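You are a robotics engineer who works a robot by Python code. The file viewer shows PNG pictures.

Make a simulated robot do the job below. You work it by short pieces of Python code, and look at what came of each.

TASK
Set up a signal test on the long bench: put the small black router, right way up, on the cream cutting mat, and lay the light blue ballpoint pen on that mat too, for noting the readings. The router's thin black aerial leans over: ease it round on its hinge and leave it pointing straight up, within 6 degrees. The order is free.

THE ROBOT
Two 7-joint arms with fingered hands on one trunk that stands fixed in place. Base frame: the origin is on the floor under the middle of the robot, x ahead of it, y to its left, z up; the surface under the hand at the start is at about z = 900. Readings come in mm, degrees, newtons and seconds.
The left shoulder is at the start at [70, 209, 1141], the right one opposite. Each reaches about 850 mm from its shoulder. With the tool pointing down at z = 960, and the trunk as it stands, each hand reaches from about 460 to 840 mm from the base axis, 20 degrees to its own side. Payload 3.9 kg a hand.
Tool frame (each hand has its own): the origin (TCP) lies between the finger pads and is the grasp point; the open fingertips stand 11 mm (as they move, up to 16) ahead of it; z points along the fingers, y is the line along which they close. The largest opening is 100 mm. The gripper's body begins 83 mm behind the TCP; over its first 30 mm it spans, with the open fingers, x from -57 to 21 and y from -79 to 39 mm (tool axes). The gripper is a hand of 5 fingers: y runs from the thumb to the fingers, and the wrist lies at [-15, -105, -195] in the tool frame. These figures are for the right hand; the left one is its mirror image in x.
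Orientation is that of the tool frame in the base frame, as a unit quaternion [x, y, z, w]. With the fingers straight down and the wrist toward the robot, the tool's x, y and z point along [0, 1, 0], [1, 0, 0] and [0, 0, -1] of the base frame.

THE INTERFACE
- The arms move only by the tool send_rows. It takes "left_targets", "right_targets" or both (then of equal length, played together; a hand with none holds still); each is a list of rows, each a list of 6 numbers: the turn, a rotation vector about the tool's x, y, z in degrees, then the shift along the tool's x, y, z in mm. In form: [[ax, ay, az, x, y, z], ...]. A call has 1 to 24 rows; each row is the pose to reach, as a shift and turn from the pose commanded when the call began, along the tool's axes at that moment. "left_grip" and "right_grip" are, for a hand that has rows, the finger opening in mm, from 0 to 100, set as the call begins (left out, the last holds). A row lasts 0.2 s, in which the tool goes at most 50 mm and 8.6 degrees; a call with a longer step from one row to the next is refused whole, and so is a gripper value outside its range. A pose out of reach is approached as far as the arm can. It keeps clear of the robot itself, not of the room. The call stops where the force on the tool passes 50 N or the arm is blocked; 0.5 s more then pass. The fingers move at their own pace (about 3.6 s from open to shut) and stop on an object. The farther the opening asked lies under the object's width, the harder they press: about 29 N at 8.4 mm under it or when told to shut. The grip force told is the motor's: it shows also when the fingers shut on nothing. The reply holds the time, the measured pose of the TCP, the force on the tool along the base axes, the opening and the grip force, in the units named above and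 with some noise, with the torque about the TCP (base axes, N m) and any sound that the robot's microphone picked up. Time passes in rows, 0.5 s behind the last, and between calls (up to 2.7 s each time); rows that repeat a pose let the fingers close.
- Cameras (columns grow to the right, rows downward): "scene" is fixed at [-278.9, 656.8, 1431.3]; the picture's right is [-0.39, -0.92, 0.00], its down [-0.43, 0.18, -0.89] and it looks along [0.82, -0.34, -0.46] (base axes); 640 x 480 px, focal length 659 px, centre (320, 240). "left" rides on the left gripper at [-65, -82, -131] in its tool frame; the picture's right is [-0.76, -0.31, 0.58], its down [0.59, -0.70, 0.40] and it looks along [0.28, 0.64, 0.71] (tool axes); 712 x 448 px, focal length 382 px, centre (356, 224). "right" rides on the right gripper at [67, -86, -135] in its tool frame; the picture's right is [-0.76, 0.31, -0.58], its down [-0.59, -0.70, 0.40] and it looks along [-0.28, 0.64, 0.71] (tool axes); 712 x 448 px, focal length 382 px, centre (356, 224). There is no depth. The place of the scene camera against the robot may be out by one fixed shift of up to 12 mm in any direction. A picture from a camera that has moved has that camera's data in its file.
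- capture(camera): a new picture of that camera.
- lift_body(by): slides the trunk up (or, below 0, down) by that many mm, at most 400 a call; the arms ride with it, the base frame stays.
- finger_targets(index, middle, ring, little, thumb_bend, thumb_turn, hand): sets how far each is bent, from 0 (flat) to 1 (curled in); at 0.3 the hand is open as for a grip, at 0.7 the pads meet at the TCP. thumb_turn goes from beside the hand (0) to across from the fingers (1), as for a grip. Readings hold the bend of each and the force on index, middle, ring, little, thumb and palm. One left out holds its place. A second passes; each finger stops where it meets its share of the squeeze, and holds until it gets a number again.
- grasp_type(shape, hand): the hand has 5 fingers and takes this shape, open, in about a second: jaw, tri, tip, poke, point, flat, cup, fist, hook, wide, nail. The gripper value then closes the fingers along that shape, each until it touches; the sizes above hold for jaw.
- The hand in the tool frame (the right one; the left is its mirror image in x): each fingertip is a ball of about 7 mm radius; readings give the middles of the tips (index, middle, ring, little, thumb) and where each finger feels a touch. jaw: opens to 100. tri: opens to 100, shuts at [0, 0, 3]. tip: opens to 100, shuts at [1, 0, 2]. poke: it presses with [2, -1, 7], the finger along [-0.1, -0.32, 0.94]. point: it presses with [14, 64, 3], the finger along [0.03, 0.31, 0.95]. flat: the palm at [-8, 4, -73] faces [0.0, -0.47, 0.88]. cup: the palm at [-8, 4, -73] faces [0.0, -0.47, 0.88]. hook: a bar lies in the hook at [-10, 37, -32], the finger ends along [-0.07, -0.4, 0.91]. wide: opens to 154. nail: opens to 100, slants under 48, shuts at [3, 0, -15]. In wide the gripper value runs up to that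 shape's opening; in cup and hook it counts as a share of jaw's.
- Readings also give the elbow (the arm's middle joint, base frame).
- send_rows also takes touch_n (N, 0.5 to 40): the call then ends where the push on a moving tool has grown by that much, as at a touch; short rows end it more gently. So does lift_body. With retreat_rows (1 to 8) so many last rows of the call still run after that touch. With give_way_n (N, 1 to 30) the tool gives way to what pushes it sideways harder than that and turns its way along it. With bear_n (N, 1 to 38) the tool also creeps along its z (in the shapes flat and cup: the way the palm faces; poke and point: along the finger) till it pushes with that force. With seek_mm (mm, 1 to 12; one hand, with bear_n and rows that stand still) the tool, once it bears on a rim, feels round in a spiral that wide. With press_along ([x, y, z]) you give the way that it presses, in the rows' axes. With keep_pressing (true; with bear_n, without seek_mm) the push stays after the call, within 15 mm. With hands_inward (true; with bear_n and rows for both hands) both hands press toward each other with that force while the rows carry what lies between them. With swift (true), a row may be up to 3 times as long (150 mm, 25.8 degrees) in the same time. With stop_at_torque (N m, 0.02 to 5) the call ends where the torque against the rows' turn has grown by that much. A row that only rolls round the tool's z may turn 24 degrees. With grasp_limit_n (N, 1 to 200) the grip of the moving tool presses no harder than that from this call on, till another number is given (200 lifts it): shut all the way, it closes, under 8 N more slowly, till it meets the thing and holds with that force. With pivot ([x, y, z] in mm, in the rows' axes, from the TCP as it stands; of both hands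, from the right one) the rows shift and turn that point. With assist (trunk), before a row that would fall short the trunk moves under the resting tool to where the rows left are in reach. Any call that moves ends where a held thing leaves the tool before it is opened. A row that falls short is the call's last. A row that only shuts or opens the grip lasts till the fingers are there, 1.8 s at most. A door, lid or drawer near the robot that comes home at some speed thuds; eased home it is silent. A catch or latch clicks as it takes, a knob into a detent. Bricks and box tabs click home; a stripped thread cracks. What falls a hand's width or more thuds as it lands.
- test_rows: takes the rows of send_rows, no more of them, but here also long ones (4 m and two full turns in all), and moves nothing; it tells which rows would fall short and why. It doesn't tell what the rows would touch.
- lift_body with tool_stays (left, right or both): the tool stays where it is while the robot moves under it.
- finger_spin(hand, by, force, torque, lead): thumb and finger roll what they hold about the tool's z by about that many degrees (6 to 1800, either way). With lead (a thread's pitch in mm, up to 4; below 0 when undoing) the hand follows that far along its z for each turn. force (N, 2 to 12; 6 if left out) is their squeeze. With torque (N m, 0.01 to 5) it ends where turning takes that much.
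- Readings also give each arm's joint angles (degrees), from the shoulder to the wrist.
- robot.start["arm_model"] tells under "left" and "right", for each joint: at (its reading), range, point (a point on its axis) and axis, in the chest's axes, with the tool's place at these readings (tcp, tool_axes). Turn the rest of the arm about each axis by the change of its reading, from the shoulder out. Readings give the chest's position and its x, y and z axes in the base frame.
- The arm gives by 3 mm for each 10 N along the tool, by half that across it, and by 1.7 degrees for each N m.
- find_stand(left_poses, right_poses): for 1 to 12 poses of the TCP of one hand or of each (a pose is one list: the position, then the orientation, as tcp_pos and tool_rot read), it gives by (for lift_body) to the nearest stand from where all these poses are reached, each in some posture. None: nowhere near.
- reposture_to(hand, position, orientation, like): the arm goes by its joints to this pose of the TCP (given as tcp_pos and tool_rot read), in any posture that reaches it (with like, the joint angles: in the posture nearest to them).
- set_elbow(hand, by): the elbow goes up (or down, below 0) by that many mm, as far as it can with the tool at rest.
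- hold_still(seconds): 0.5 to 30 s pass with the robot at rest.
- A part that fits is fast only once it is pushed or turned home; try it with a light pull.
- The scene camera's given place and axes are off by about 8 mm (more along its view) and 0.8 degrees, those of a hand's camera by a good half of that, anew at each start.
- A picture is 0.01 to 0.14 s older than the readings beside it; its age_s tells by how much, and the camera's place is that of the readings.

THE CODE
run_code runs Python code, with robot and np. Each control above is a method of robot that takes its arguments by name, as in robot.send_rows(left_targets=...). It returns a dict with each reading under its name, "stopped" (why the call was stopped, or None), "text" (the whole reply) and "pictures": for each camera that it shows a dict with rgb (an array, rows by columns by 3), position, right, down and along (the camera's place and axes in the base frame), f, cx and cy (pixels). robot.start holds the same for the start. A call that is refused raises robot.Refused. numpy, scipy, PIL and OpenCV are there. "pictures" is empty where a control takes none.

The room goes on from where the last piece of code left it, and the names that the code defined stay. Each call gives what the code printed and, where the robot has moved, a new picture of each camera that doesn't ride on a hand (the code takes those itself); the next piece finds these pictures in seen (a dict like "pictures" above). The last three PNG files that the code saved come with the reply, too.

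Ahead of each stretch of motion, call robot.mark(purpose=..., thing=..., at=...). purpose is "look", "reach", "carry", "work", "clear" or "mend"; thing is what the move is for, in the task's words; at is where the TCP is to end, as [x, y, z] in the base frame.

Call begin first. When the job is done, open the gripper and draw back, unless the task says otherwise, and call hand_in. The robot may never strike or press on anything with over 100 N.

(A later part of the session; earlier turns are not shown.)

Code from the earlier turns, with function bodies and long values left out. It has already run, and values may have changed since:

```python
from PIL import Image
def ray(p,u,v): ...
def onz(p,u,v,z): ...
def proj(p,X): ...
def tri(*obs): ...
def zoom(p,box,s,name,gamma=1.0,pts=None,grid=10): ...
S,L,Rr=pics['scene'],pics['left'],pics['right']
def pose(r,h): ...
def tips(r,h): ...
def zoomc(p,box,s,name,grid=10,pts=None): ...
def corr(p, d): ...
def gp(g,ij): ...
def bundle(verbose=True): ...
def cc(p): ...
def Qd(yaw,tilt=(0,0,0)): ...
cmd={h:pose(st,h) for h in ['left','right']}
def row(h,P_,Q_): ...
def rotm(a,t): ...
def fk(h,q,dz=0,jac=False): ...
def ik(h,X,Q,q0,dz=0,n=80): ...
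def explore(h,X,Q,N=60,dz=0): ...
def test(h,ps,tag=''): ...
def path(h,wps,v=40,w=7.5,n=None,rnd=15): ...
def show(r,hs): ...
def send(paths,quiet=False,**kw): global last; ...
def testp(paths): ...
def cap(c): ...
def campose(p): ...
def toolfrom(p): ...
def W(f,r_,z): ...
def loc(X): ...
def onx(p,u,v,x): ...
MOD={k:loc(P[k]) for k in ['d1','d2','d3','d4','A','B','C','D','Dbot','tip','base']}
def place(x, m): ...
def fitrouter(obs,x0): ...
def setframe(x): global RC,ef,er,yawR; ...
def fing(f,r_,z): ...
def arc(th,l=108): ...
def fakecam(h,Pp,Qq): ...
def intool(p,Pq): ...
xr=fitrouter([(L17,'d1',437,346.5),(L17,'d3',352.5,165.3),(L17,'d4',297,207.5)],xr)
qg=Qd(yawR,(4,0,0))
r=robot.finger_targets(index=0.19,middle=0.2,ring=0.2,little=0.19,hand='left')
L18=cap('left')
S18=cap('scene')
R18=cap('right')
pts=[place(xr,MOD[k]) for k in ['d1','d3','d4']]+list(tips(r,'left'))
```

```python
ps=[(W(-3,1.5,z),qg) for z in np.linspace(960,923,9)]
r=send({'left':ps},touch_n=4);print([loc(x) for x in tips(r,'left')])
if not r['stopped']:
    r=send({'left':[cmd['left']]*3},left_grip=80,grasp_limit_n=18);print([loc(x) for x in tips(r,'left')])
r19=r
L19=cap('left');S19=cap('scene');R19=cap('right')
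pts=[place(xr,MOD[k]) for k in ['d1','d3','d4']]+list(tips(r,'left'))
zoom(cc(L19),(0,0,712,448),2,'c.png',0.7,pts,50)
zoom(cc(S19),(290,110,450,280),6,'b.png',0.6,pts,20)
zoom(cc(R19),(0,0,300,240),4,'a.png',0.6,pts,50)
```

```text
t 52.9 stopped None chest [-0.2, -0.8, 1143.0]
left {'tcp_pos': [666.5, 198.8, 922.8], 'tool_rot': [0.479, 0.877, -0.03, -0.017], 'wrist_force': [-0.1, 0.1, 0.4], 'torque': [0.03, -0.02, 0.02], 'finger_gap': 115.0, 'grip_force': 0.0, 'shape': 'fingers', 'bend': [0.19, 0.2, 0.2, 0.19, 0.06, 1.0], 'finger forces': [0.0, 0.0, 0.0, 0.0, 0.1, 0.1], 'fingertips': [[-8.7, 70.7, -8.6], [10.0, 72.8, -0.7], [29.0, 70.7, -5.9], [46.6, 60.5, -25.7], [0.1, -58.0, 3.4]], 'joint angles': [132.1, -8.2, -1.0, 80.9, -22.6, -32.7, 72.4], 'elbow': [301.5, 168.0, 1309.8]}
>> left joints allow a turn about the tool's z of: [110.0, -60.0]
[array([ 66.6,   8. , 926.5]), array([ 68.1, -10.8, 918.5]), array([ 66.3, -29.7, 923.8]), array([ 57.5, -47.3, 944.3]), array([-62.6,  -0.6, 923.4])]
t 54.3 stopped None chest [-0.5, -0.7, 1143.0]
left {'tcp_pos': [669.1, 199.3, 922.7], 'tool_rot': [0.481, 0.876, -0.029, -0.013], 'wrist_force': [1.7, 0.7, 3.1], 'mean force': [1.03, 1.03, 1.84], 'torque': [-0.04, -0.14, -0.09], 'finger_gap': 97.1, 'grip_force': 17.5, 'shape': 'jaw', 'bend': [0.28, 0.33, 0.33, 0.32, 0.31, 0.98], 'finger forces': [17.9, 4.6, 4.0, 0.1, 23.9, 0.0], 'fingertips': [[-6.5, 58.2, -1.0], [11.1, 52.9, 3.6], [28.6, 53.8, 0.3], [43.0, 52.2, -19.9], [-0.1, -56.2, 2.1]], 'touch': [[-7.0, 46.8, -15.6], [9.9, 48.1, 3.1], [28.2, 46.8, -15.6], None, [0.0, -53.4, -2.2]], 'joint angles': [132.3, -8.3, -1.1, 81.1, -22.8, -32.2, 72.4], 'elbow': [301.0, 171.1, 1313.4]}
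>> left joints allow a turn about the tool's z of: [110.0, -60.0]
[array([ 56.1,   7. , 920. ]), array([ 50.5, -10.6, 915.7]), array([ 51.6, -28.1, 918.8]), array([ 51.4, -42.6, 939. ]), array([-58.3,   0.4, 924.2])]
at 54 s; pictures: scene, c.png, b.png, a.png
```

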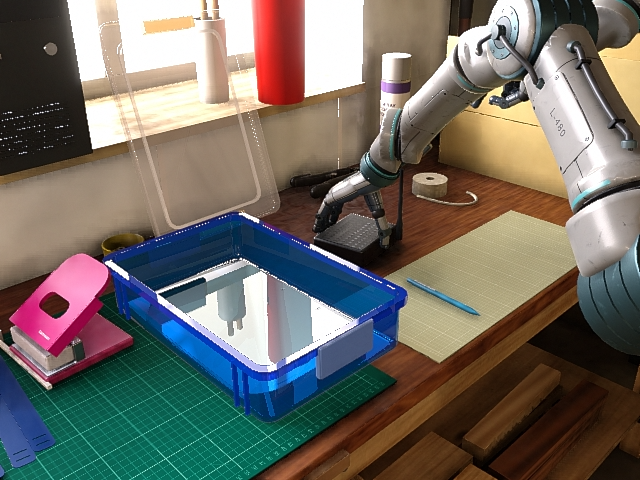

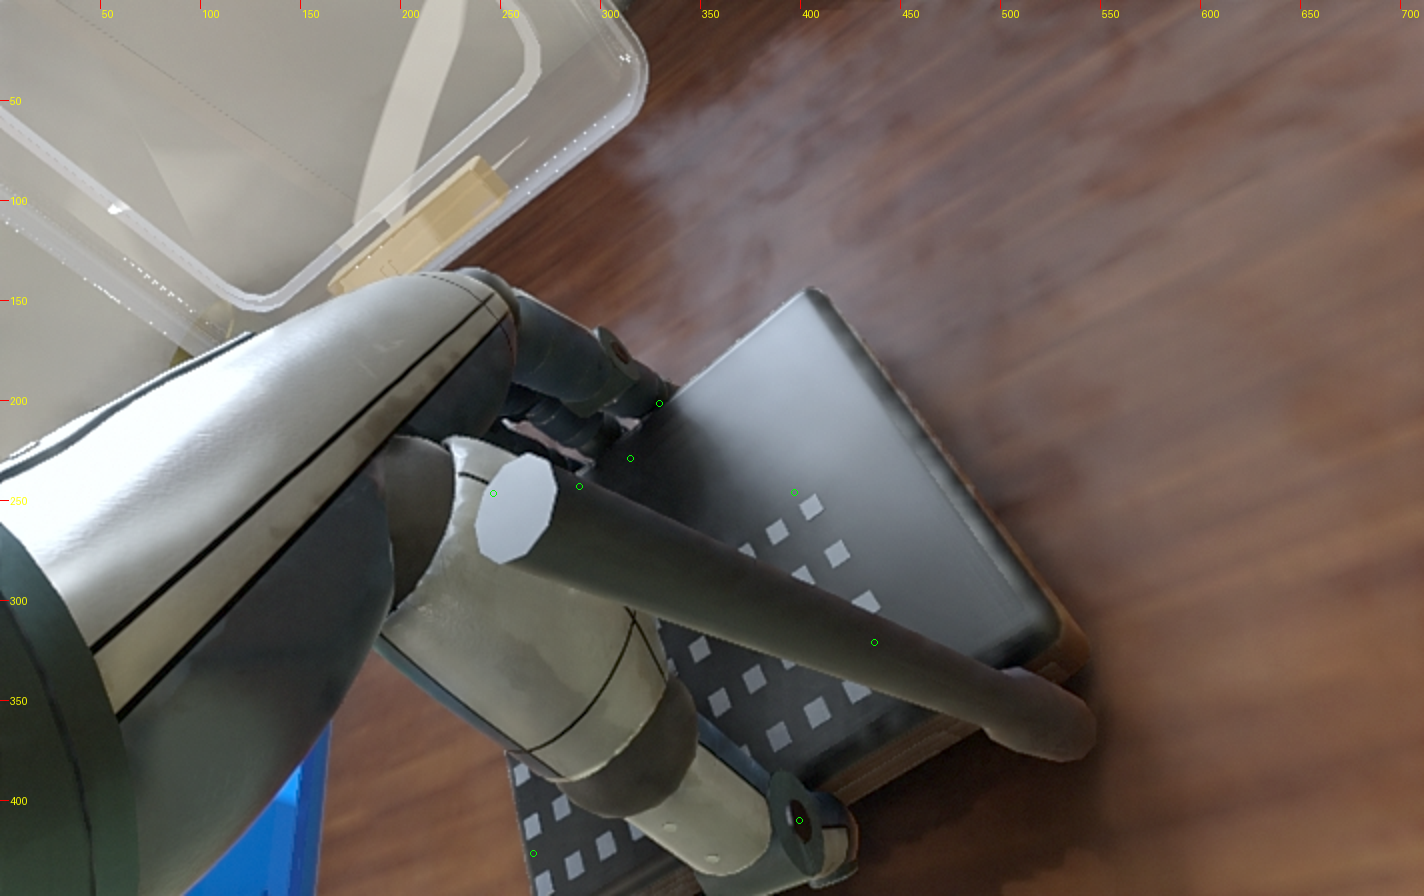

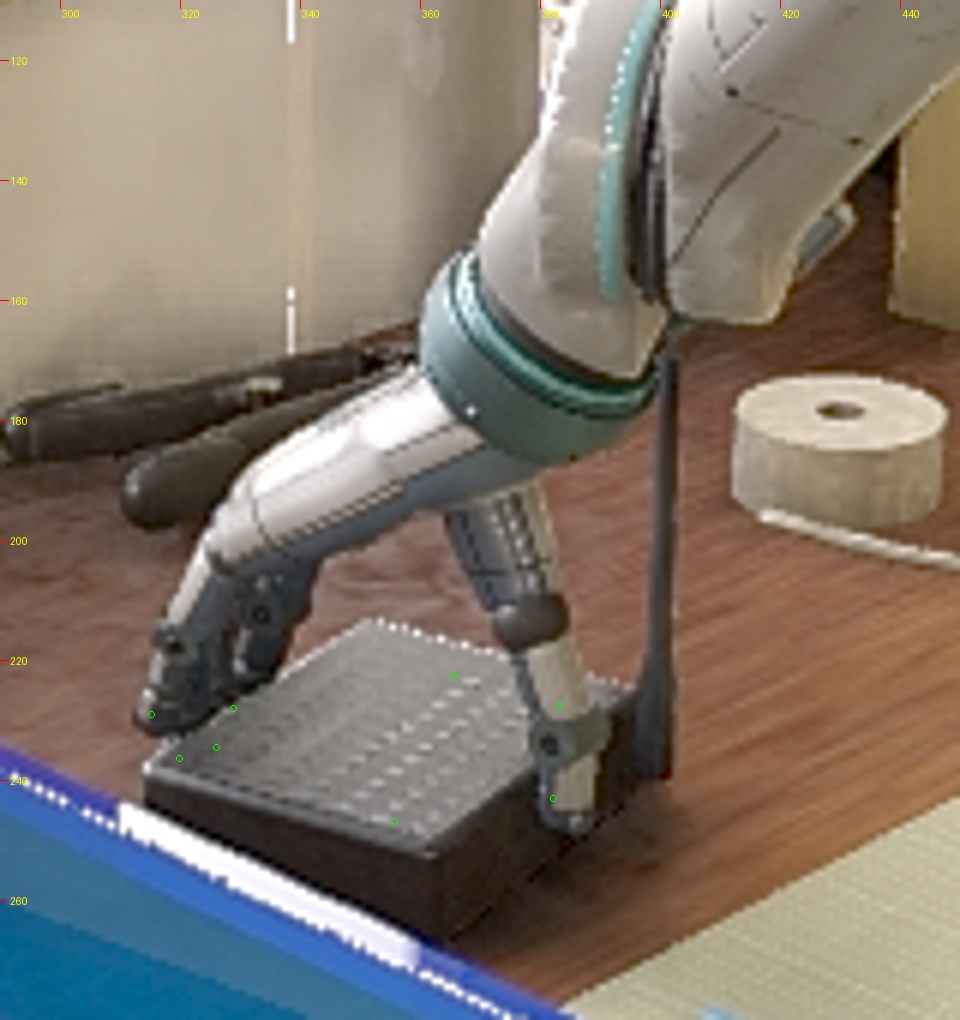

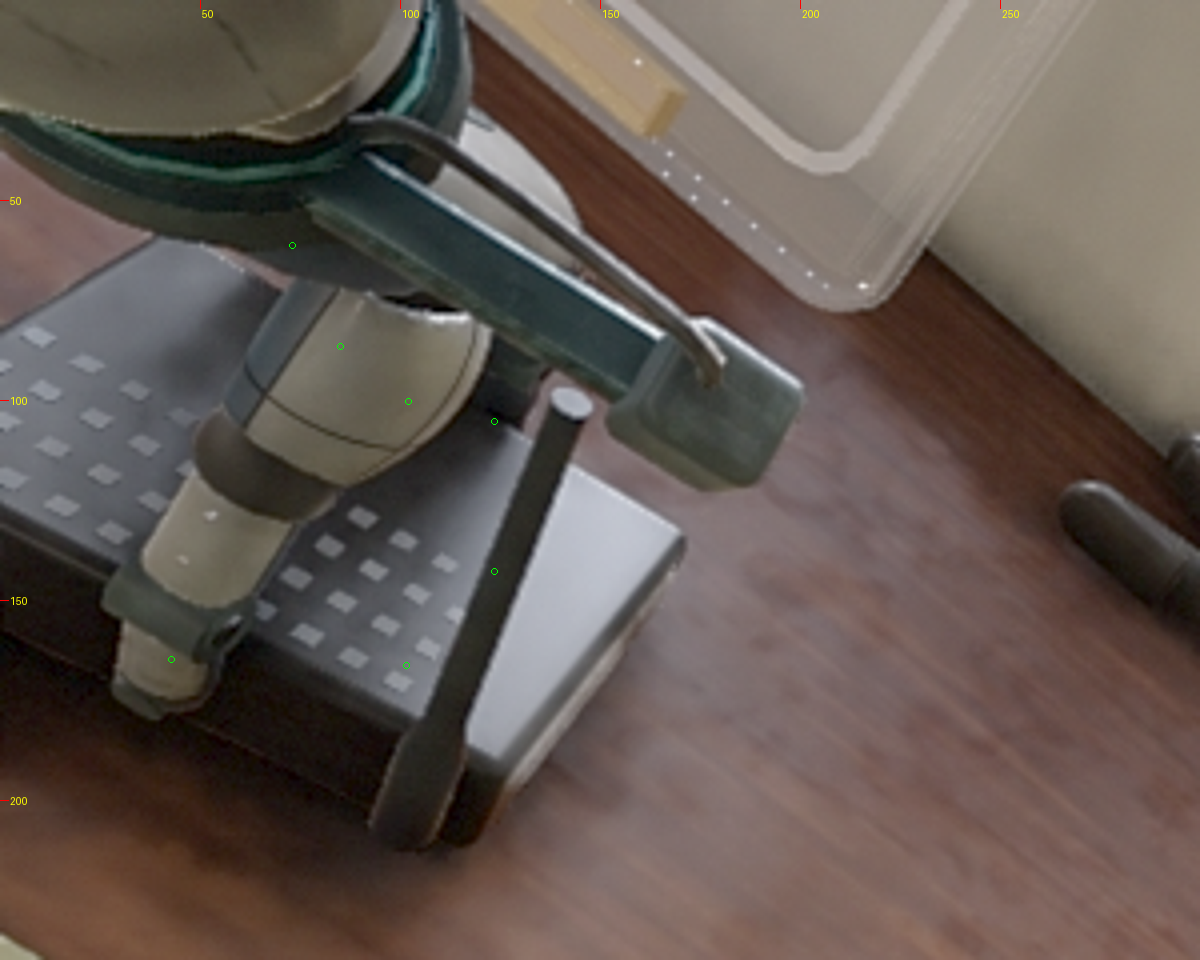

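```python
Sc=cc(S);m1,m2=onz(Sc,511.3,209.8,904.5),onz(Sc,439.3,363,904.5);MC=(m1+m2)/2
mf=np.array([np.cos(np.radians(21.4)),np.sin(np.radians(21.4)),0]);mr=np.array([mf[1],-mf[0],0])
dest=MC+8*mf+22*mr;print(m1,m2,MC,dest)
qe=Qd(21.4,(4,0,0));p0=cmd['left'][0]
ps=path('left',[(p0+[0,0,28],qg),([600,100,952],Qd(26.5,(4,0,0))),([dest[0]+4,dest[1]+4,948],qe),([dest[0],dest[1],933],qe)],v=22,rnd=7)
for p,q_ in ps: print(p)
if testp({'left':ps}):
    robot.mark(purpose='carry',thing='small black router',at=[float(dest[0]),float(dest[1]),925.])
    r=send({'left':ps})
    if not r['stopped']: cmd['left']=ps[-1]
    L20=cap('left');S20=cap('scene');R20=cap('right')
    zoom(cc(L20),(0,0,712,448),2,'c.png',0.7,None,50)
    zoom(cc(S20),(370,130,620,370),5,'b.png',0.7,None,20)
```

```text
[ 682.7 -148.7  904.5] [318.1 244.  904.5] [500.4  47.7 904.5] [515.9  30.1 904.5]
[668.9 197.8 934.7]
[665.5 193.  950. ]
[653.9 176.5 951.2]
[641.6 159.1 951.4]
[629.4 141.8 951.6]
[617.2 124.4 951.8]
[604.9 107.1 951.9]
[590.2  92.  951.5]
[573.9  78.5 950.7]
[557.5  65.  949.9]
[541.1  51.6 949.1]
[525.1  38.3 947.6]
[517.6  31.8 938.7]
[515.9  30.1 933. ]
every row is in reach
left fingertips at the last pose, as now bent (base frame): [[571.0, 46.0, 929.0], [560.0, 60.0, 924.0], [555.0, 76.0, 928.0], [549.0, 90.0, 948.0], [462.0, 10.0, 933.0]]
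t 57.4 stopped None chest [1.1, -0.6, 1142.6]
left {'tcp_pos': [514.0, 31.0, 931.9], 'tool_rot': [0.563, 0.826, -0.03, -0.02], 'wrist_force': [0.2, 0.0, -2.2], 'torque': [-0.04, -0.03, 0.02], 'finger_gap': 97.4, 'grip_force': 18.1, 'shape': 'jaw', 'bend': [0.29, 0.34, 0.34, 0.34, 0.3, 0.98], 'finger forces': [15.3, 4.3, 4.9, 1.1, 25.9, 0.0], 'fingertips': [[-7.6, 57.0, -0.6], [11.7, 51.4, 3.0], [28.0, 53.0, 0.5], [42.2, 50.6, -18.5], [0.2, -58.0, 2.8]], 'touch': [[-7.9, 46.2, -14.3], [11.1, 47.1, 3.5], [28.9, 45.6, -16.5], [43.3, 45.4, -17.1], [-0.3, -52.8, -4.0]], 'joint angles': [152.5, -12.9, 26.3, 111.0, -51.4, -35.4, 110.6], 'elbow': [223.7, 131.6, 1375.1]}
>> left joints allow a turn about the tool's z of: [200.0, -10.0]
at 57 s; pictures: scene, c.png, b.png
```

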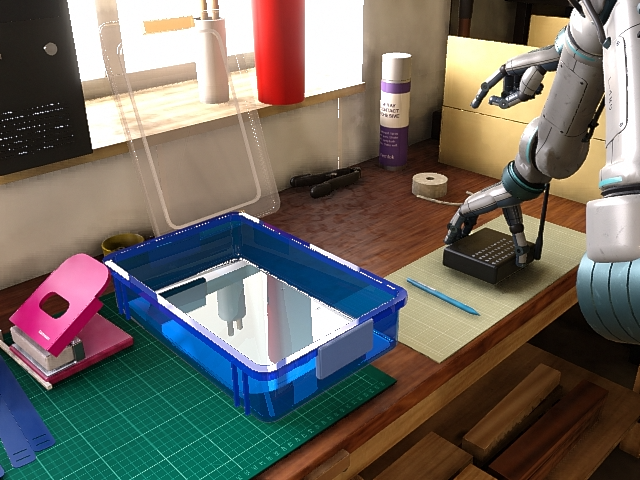

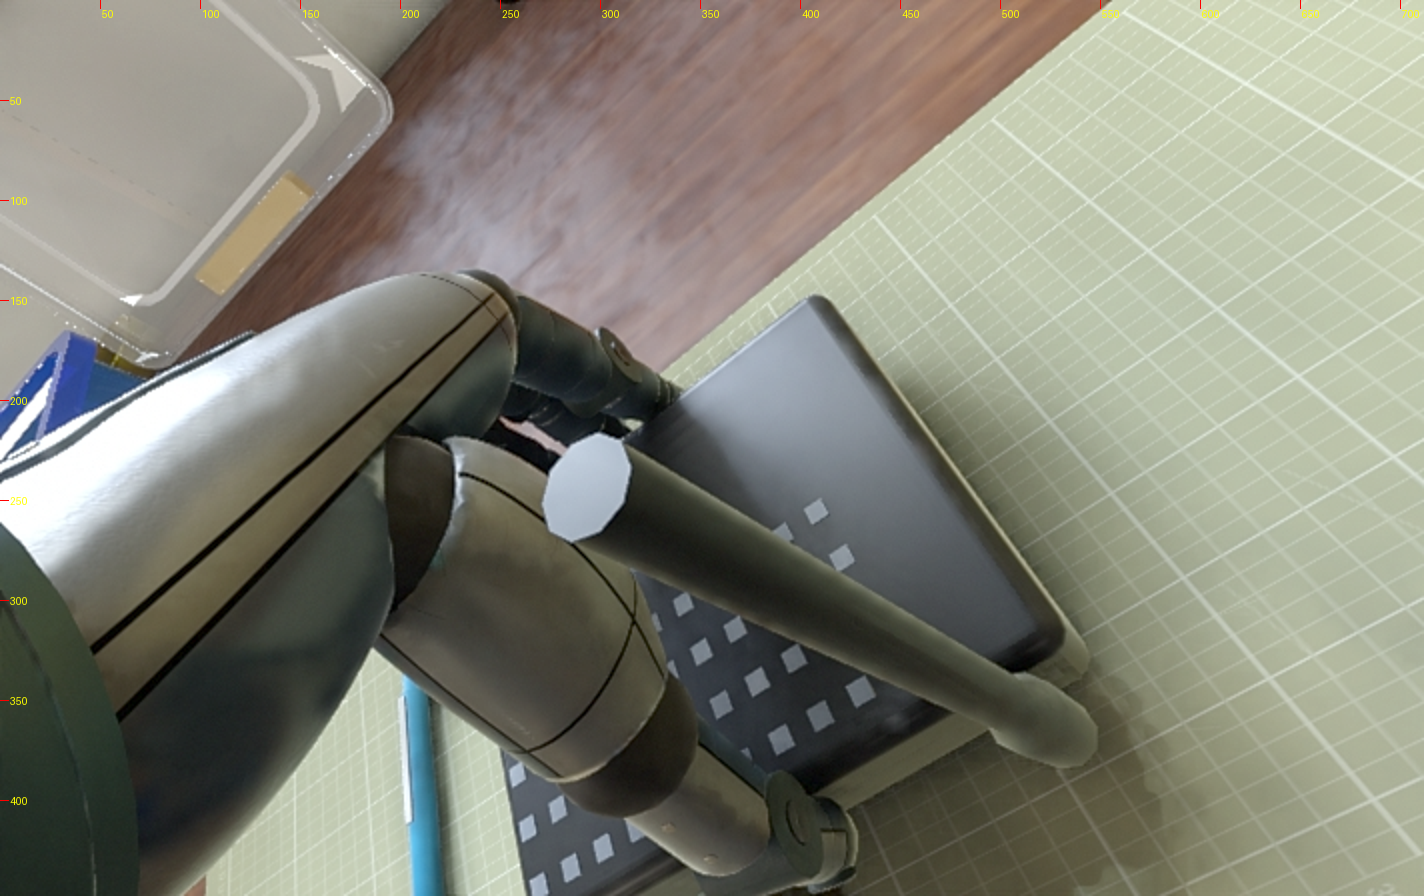

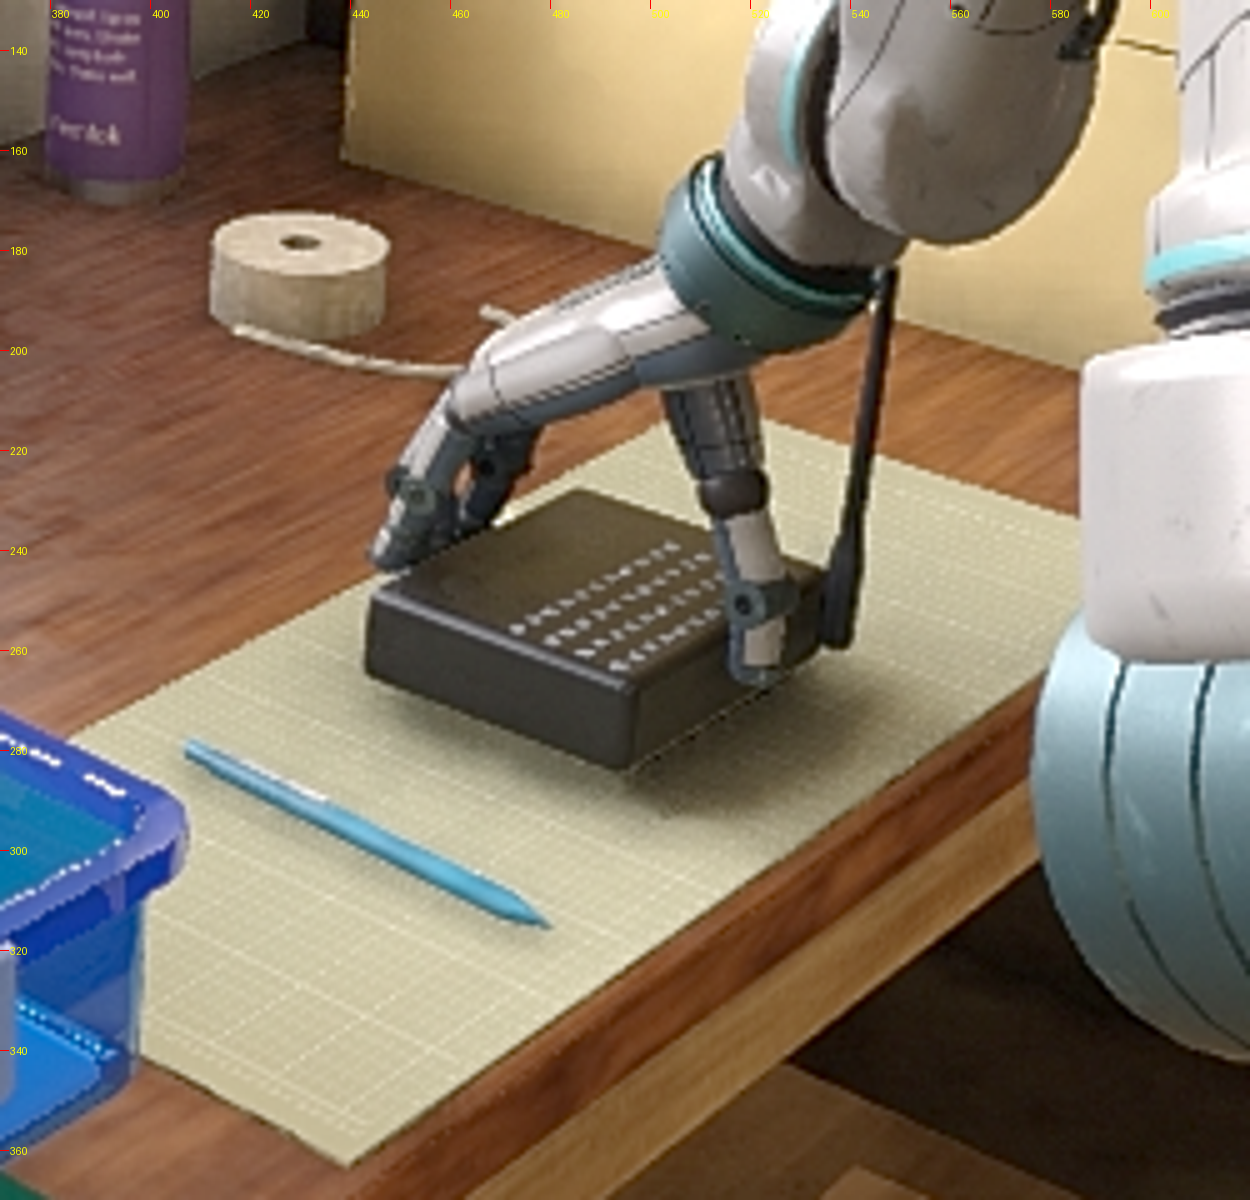

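```python
r=send({'left':[(np.array([dest[0],dest[1],z]),qe) for z in np.arange(931.5,918,-1.5)]},touch_n=3.5)
if r['stopped'] and r['left_tcp_pos'][2]<929:
    robot.mark(purpose='clear',thing='small black router',at=[520,260,1060])
    r=robot.finger_targets(index=0.19,middle=0.2,ring=0.2,little=0.19,hand='left');show(r,['left']);last=r
L21=cap('left');S21=cap('scene')
zoom(cc(L21),(0,0,712,448),2,'c.png',0.7,None,50)
zoom(cc(S21),(370,130,620,370),5,'b.png',0.7,None,20)
```

```text
resync left [0.7 0.7 7.7]
t 59.2 stopped stopped in row 6 (left hand): the force on the tool changed by as much as was asked; the commanded pose now lies on the row's line, as far along as the tool got chest [0.4, 0.1, 1142.4]
left {'tcp_pos': [516.6, 30.8, 927.2], 'tool_rot': [0.563, 0.826, -0.029, -0.017], 'wrist_force': [-1.0, -0.5, -1.9], 'torque': [-0.06, -0.09, -0.05], 'finger_gap': 97.1, 'grip_force': 18.3, 'shape': 'jaw', 'bend': [0.29, 0.34, 0.34, 0.35, 0.3, 0.98], 'finger forces': [16.1, 4.4, 4.7, 1.1, 26.3, 0.0], 'fingertips': [[-7.6, 57.0, -0.6], [11.7, 51.4, 3.0], [28.0, 53.0, 0.5], [42.2, 50.6, -18.5], [-1.5, -58.2, 3.3]], 'touch': [[-8.4, 46.5, -14.6], [10.7, 46.7, 3.9], [28.0, 46.2, -15.6], [42.7, 46.1, -15.7], [-0.5, -52.7, -3.6]], 'joint angles': [150.0, -9.5, 27.9, 110.7, -57.0, -38.6, 115.4], 'elbow': [232.7, 148.3, 1374.3]}
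>> left joints allow a turn about the tool's z of: [200.0, -10.0]
>> stopped in row 6 (left hand): the force on the tool changed by as much as was asked; the commanded pose now lies on the row's line, as far along as the tool got
t 60.4 stopped None chest [0.1, 0.0, 1142.5]
left {'tcp_pos': [516.3, 30.8, 927.2], 'tool_rot': [0.563, 0.826, -0.03, -0.02], 'wrist_force': [1.1, -0.6, 1.3], 'mean force': [-0.43, -0.21, -0.61], 'torque': [0.0, 0.01, -0.03], 'finger_gap': 112.7, 'grip_force': 0.5, 'shape': 'fingers', 'bend': [0.21, 0.2, 0.2, 0.2, 0.06, 1.0], 'finger forces': [0.0, 0.0, 0.0, 0.0, 0.3, 0.1], 'fingertips': [[-8.7, 68.2, -5.6], [10.7, 73.0, -0.3], [29.8, 71.4, -5.9], [47.4, 59.8, -26.1], [-1.7, -58.7, 2.9]], 'touch': [None, None, None, None, [-0.7, -50.3, -8.4]], 'joint angles': [149.9, -9.4, 28.0, 110.6, -56.7, -38.8, 115.2], 'elbow': [235.4, 149.2, 1373.5]}
at 60 s; pictures: scene, c.png, b.png
```

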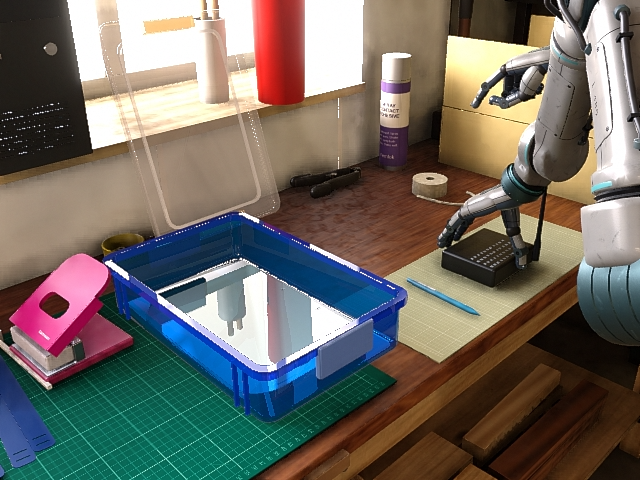

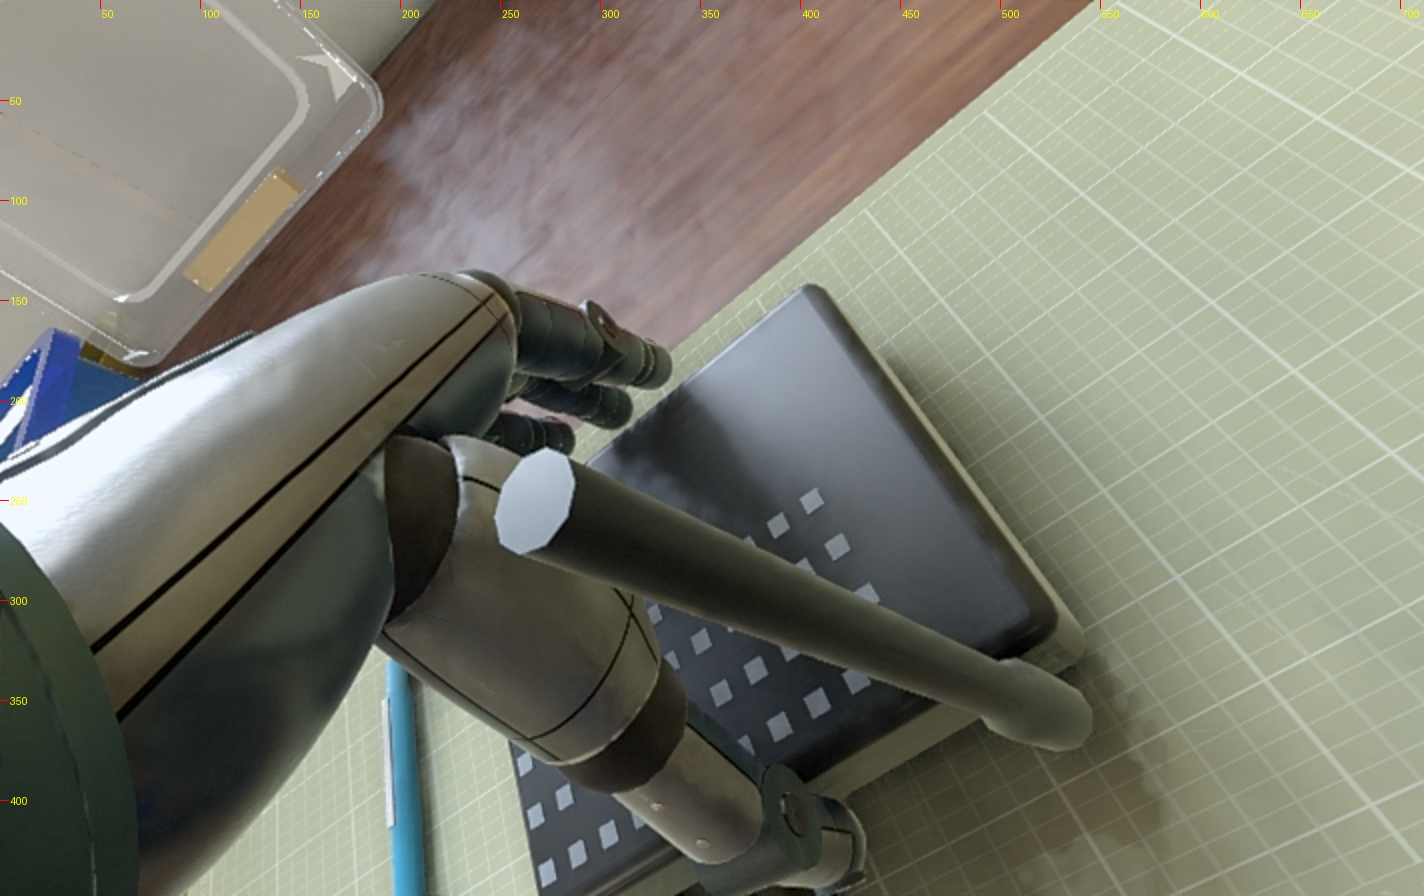

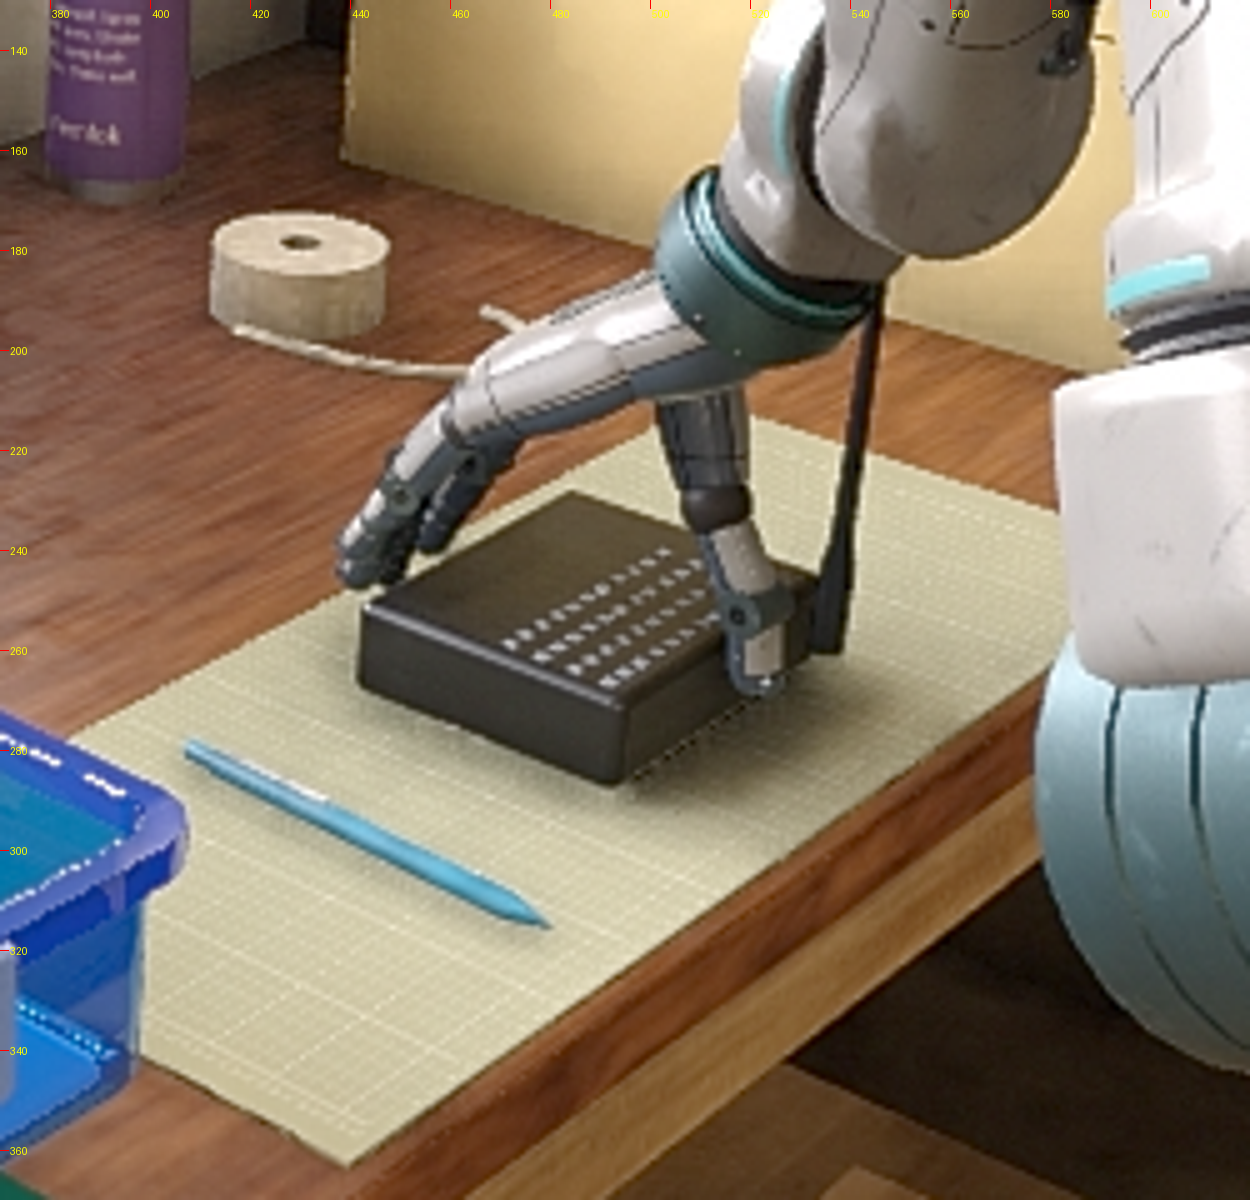

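```python
p0=cmd['left'][0];qe=cmd['left'][1]
pend=np.array([545,270,1060.]);qend=Qd(-45,(-8,0,0))
ps=[(p0-3*mf+[0,0,3],qe)]
sv=cmd['left'];cmd['left']=ps[0]
ps+=path('left',[(p0-4*mf-3*mr+[0,0,50],qe),([520,130,1010],Qd(0,(0,0,0))),(pend,qend)],v=34,rnd=9);cmd['left']=sv
for p,q_ in ps: print(p)
fc=cc(fakecam('left',pend,qend));print([proj(fc,X) for X in [[513,30,936],[476,-37,1046],[476,-37,914]]])
if testp({'left':ps}):
    robot.mark(purpose='clear',thing='small black router',at=list(map(float,pend)))
    r=send({'left':ps})
    if not r['stopped']:
        r=robot.grasp_type(shape='jaw',hand='right');show(r,['left','right']);last=r
    L22=cap('left');S22=cap('scene');R22=cap('right')
    zoom(cc(L22),(0,0,712,448),2,'c.png',0.7,None,50)
    zoom(cc(R22),(0,0,712,448),2,'a.png',0.7,None,50)
    zoom(cc(S22),(370,150,620,370),6,'b.png',0.7,None,20)
```

```text
[513.8  29.7 930.2]
[513.   30.7 948.7]
[512.4  38.5 977.8]
[514.9  68.9 989.5]
[ 517.6  100.8 1000.2]
[ 520.4  131.3 1010.5]
[ 524.4  154.8 1018.8]
[ 528.5  177.6 1027. ]
[ 532.6  200.4 1035.1]
[ 536.6  223.2 1043.3]
[ 540.7  246.  1051.4]
[ 543.8  263.2 1057.6]
[ 545.  270. 1060.]
[array([588.2,  85.8]), array([ 633.4, -134.1]), array([658.8,  35. ])]
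every row is in reach
left fingertips at the last pose, as now bent (base frame): [[585.0, 217.0, 1075.0], [603.0, 226.0, 1071.0], [614.0, 241.0, 1075.0], [617.0, 263.0, 1093.0], [502.0, 310.0, 1049.0]]
t 63.5 stopped None chest [0.4, -0.1, 1142.5]
left {'tcp_pos': [544.4, 269.4, 1059.8], 'tool_rot': [0.922, 0.381, 0.026, 0.064], 'wrist_force': [0.0, -0.2, -0.3], 'torque': [0.01, 0.0, 0.02], 'finger_gap': 114.7, 'grip_force': 0.0, 'shape': 'fingers', 'bend': [0.19, 0.2, 0.2, 0.19, 0.06, 1.0], 'finger forces': [0.0, 0.0, 0.1, 0.0, 0.0, 0.0], 'fingertips': [[-8.9, 70.2, -6.7], [11.5, 73.8, -1.4], [29.0, 71.4, -6.7], [47.0, 60.8, -26.6], [-6.0, -59.1, 2.2]], 'joint angles': [153.8, 71.2, 31.9, 103.3, -36.2, -57.9, -14.8], 'elbow': [140.1, 476.5, 1227.5]}
>> left joints allow a turn about the tool's z of: [240.0, -190.0]
t 64.4 stopped None chest [0.4, 0.0, 1142.6]
left {'tcp_pos': [544.3, 269.3, 1059.8], 'tool_rot': [0.921, 0.382, 0.026, 0.066], 'wrist_force': [0.9, -0.6, 0.2], 'torque': [0.01, 0.0, 0.01], 'finger_gap': 114.7, 'grip_force': 0.1, 'shape': 'fingers', 'bend': [0.19, 0.2, 0.2, 0.19, 0.06, 1.0], 'finger forces': [0.1, 0.0, 0.1, 0.0, 0.1, 0.1], 'fingertips': [[-8.9, 70.2, -6.7], [11.5, 73.8, -1.4], [29.0, 71.4, -6.7], [47.0, 60.8, -26.6], [-6.0, -59.1, 2.2]], 'joint angles': [153.9, 71.2, 31.8, 103.3, -36.3, -57.8, -14.6], 'elbow': [140.1, 476.5, 1227.5]}
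right {'tcp_pos': [610.7, -58.4, 1119.6], 'tool_rot': [0.542, 0.836, 0.073, 0.048], 'wrist_force': [-0.1, -0.9, 1.0], 'torque': [0.02, 0.01, 0.02], 'finger_gap': 97.2, 'grip_force': 0.1, 'shape': 'jaw', 'bend': [0.3, 0.35, 0.34, 0.41, 0.31, 0.97], 'finger forces': [0.0, 0.0, 0.1, 0.0, 0.1, 0.0], 'fingertips': [[6.9, 55.7, 0.3], [-10.9, 50.3, 5.6], [-28.3, 50.8, 1.4], [-43.5, 43.3, -16.5], [2.3, -53.1, 4.4]], 'joint angles': [136.1, 37.8, 57.3, 98.6, 84.7, 51.1, -156.5], 'elbow': [249.0, -367.1, 1307.3]}
at 64 s; pictures: scene, c.png, a.png, b.png
```

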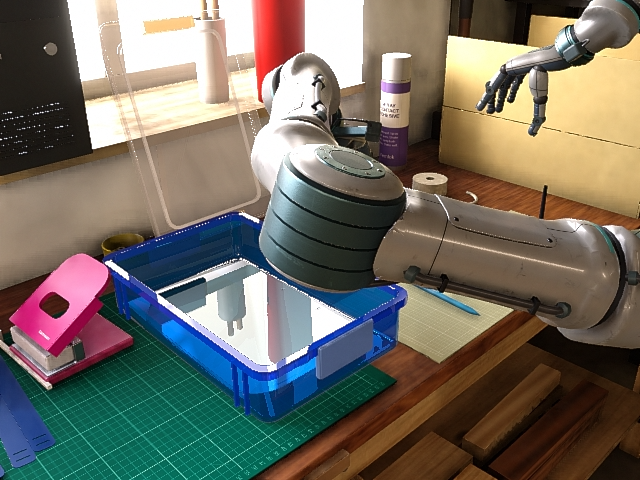

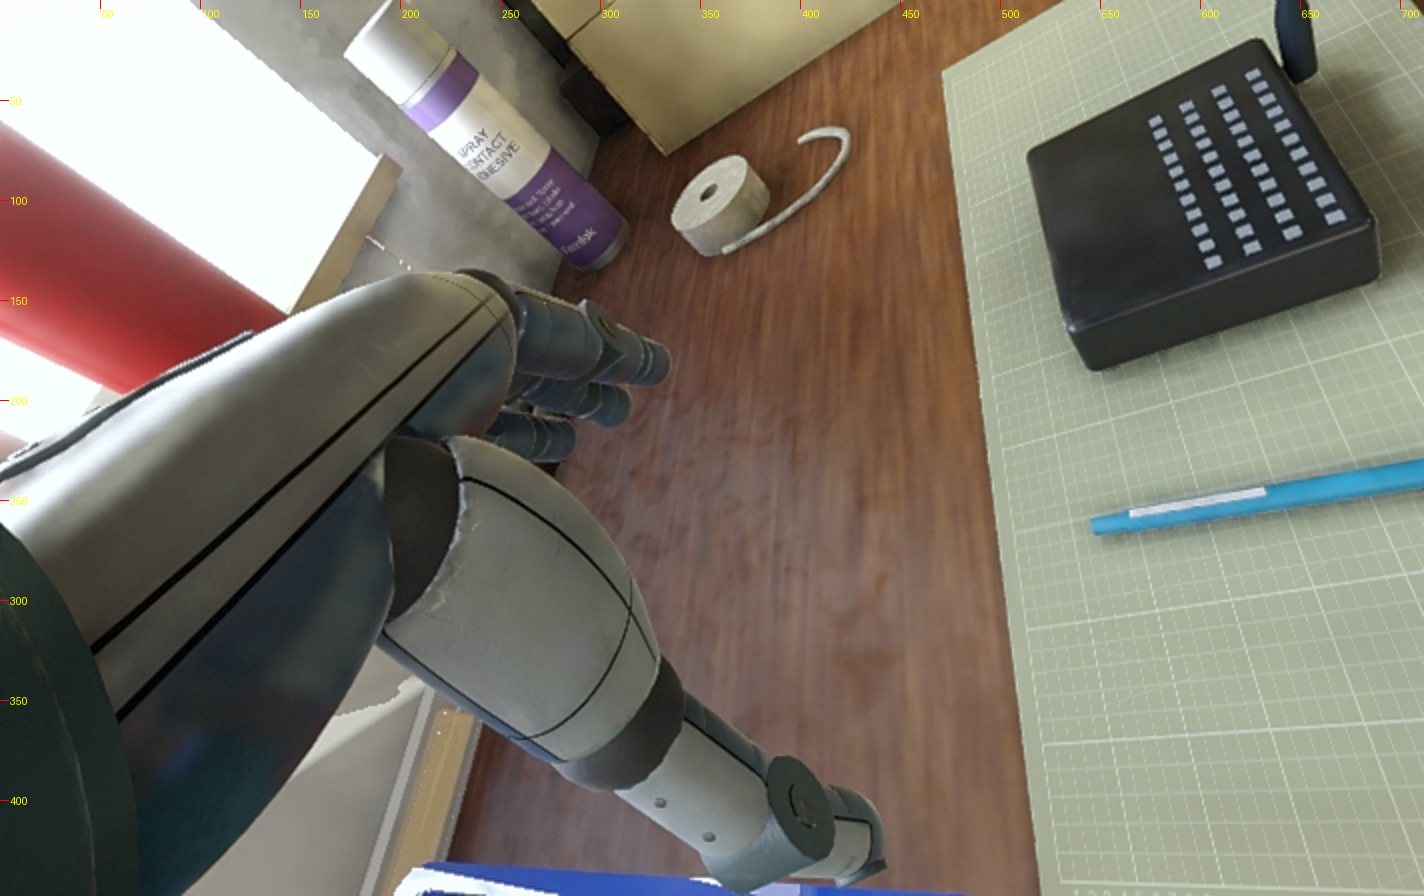

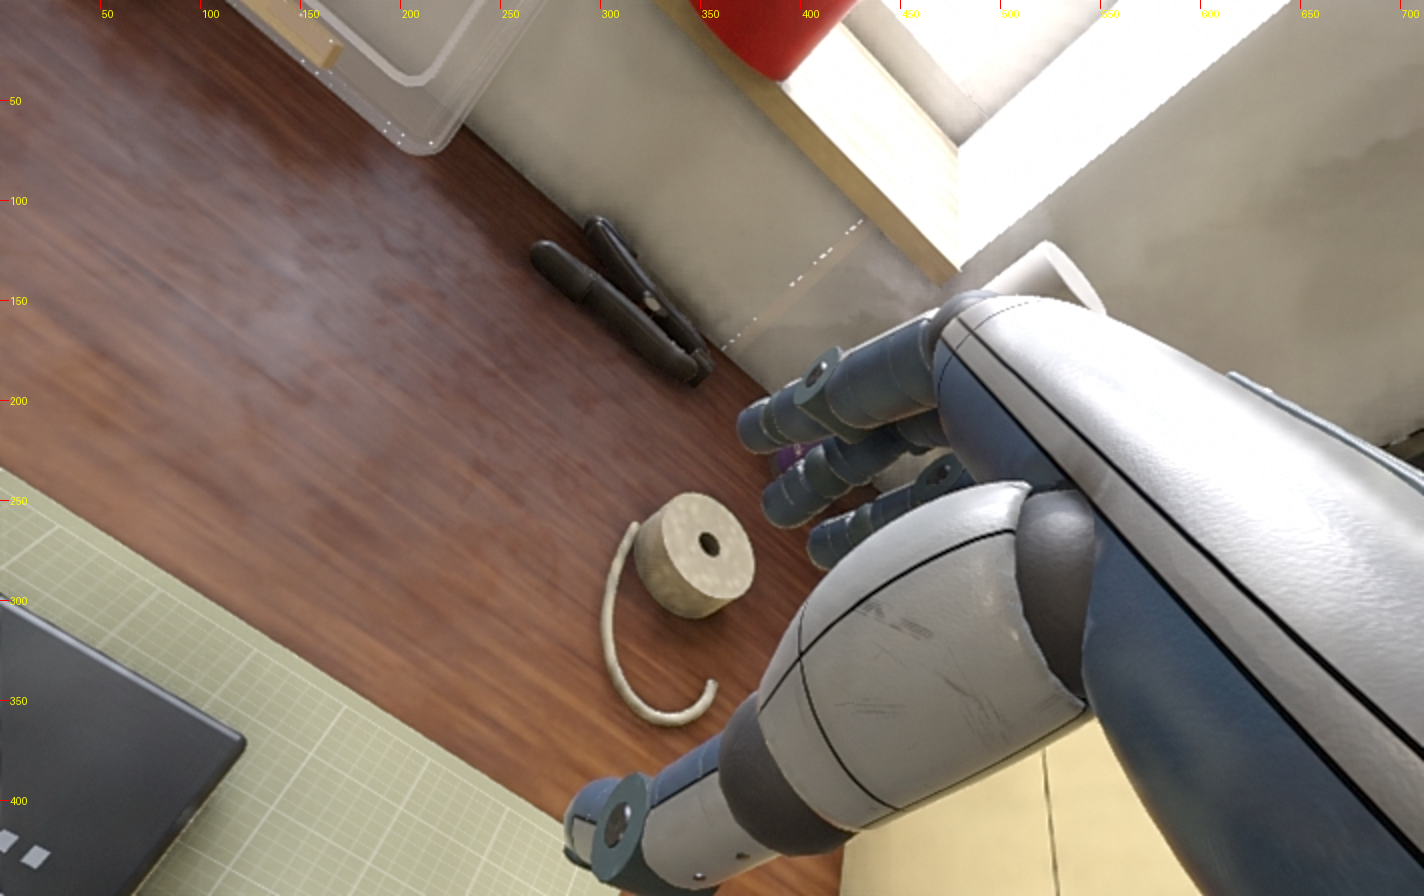

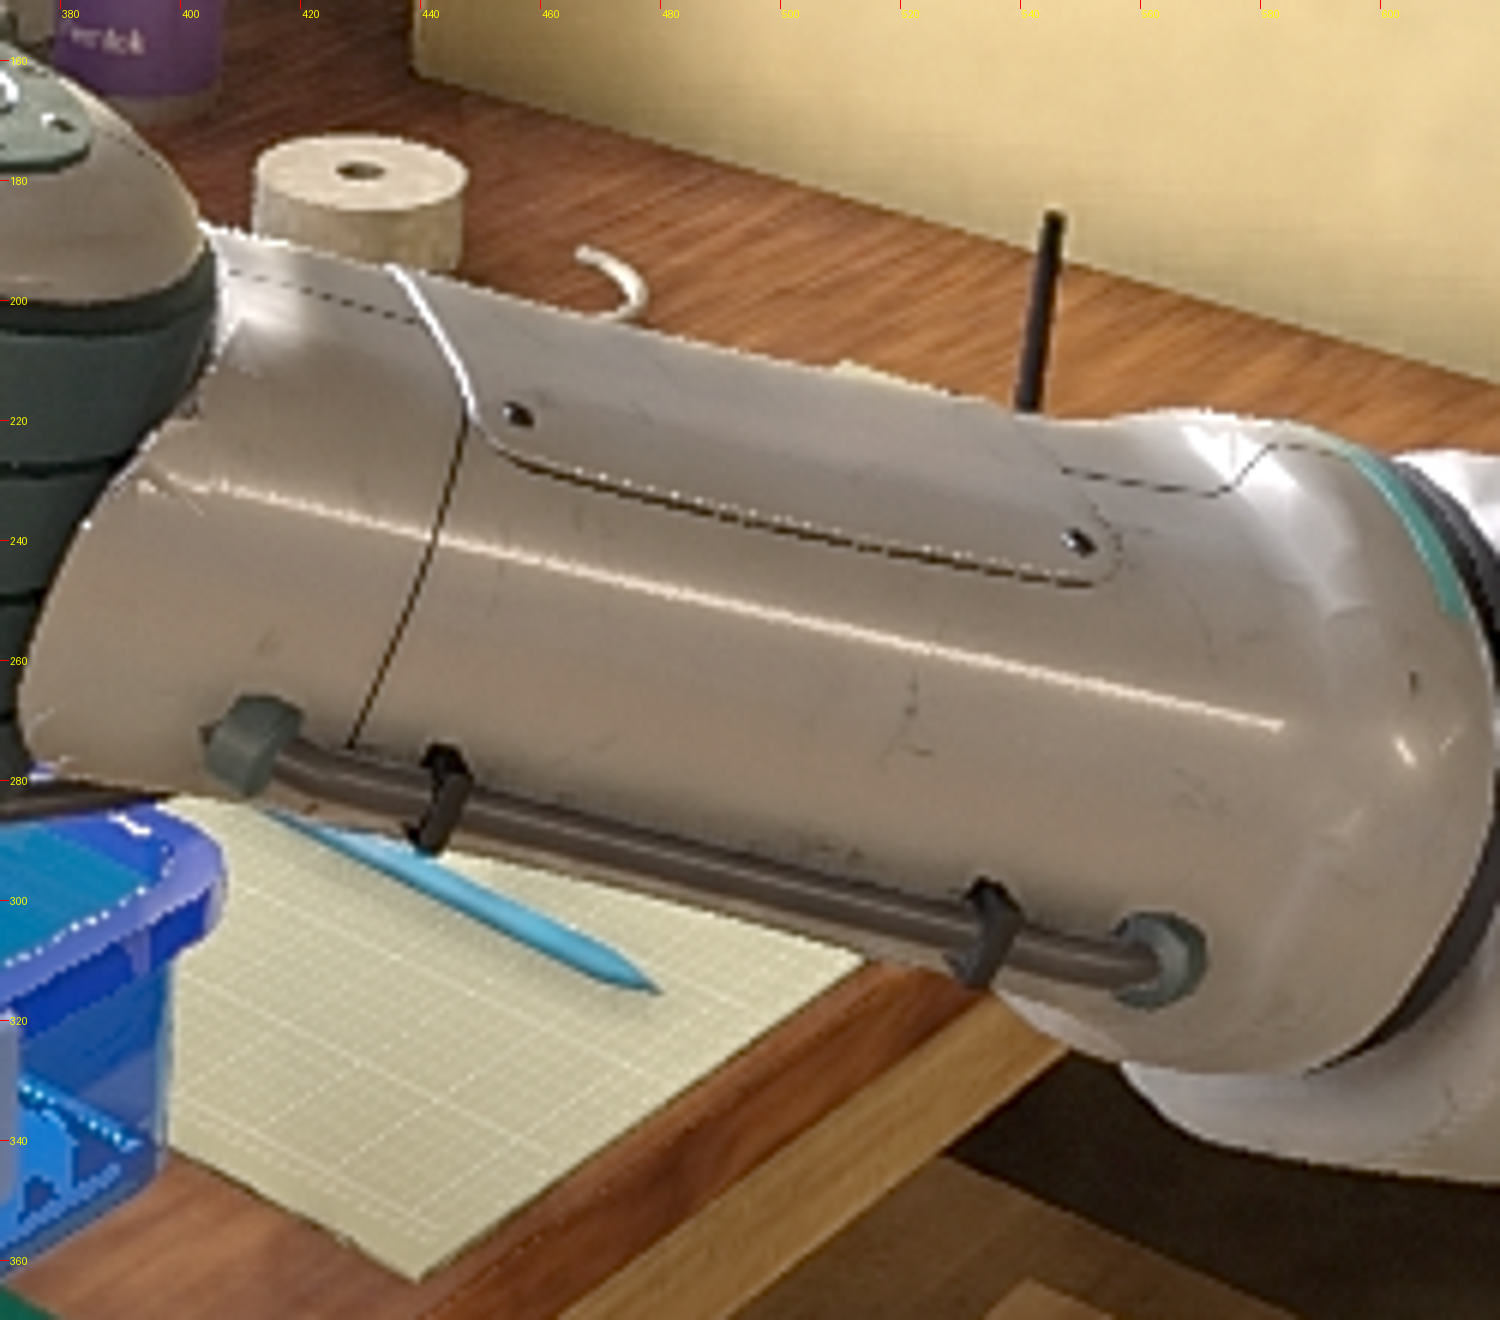

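```python
xf=fitrouter([(L22,'d1',667.3,108.3),(L22,'d2',606.8,131),(L22,'d3',626.8,37.5),(L22,'d4',577.8,60.8),(R22,'d4',17.7,428.3)],[513,30,21,2.5])
xg=fitrouter([(L21,'d4',405.7,250.3),(L21,'B',404,141),(S21,'d1',492.3,266.3),(S21,'d2',472,258.7),(S21,'d4',503,240.3)],xf)
def tipat(x,th): return place(x,[-60,48.8+125*np.sin(np.radians(th)),919+125*np.cos(np.radians(th))])
for th in [-6,-3,0,3,6]: print(th,'scene',proj(cc(S22),tipat(xf,th)),'left cam at release',proj(cc(L21),tipat(xf,th)))
print('seen scene (545.8,185.5); left at release (268,250.5); base scene',proj(cc(S22),place(xf,[-60,48.8,912])),'seen (535.5,260)')
T,e=tri((cc(S22),545.8,185.5),(cc(L21),268,250.5));Bb,e2=tri((cc(S21),535.5,260),(cc(L21),531,360),(cc(L22),650.5,37))
d=T-Bb;print(T,Bb,e,e2,'tilt',np.degrees(np.arctan2(np.hypot(d[0],d[1]),d[2])))
a=Image.fromarray(S21['rgb']).crop((520,170,570,230)).resize((500,600),Image.BICUBIC);b_=Image.fromarray(S22['rgb']).crop((520,170,570,230)).resize((500,600),Image.BICUBIC)
im=Image.new('RGB',(1000,600));im.paste(a,(0,0));im.paste(b_,(500,0));im.save('a.png')
```

```text
[514.63, 29.54, 22.07, 1.04] [ 0.4  0.7  0.2  0.3  0.6 -0.5  0.4 -0.6  0.8 -0.6]
[515.91, 28.46, 23.25, 3.06] [ 0.2  0.4 -0.  -0.2  0.  -0.2  0.1 -0.1 -1.  -0.3]
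-6 scene [542.4 190.3] left cam at release [221.6 349.5]
-3 scene [544.6 188.8] left cam at release [255.1 320.8]
0 scene [546.7 187.6] left cam at release [294.3 289.8]
3 scene [548.7 186.6] left cam at release [339.  256.9]
6 scene [550.7 185.7] left cam at release [388.9 222.4]
seen scene (545.8,185.5); left at release (268,250.5); base scene [535.1 262.3] seen (535.5,260)
[ 480.4  -37.9 1048.2] [479.6 -39.3 914.9] [0.8808779869723824, 0.880877986972351] [1.3111878312175407, 0.46524878864791774, 1.3233087790337448] tilt 0.6951942145630874
at 64 s; pictures: a.png
```

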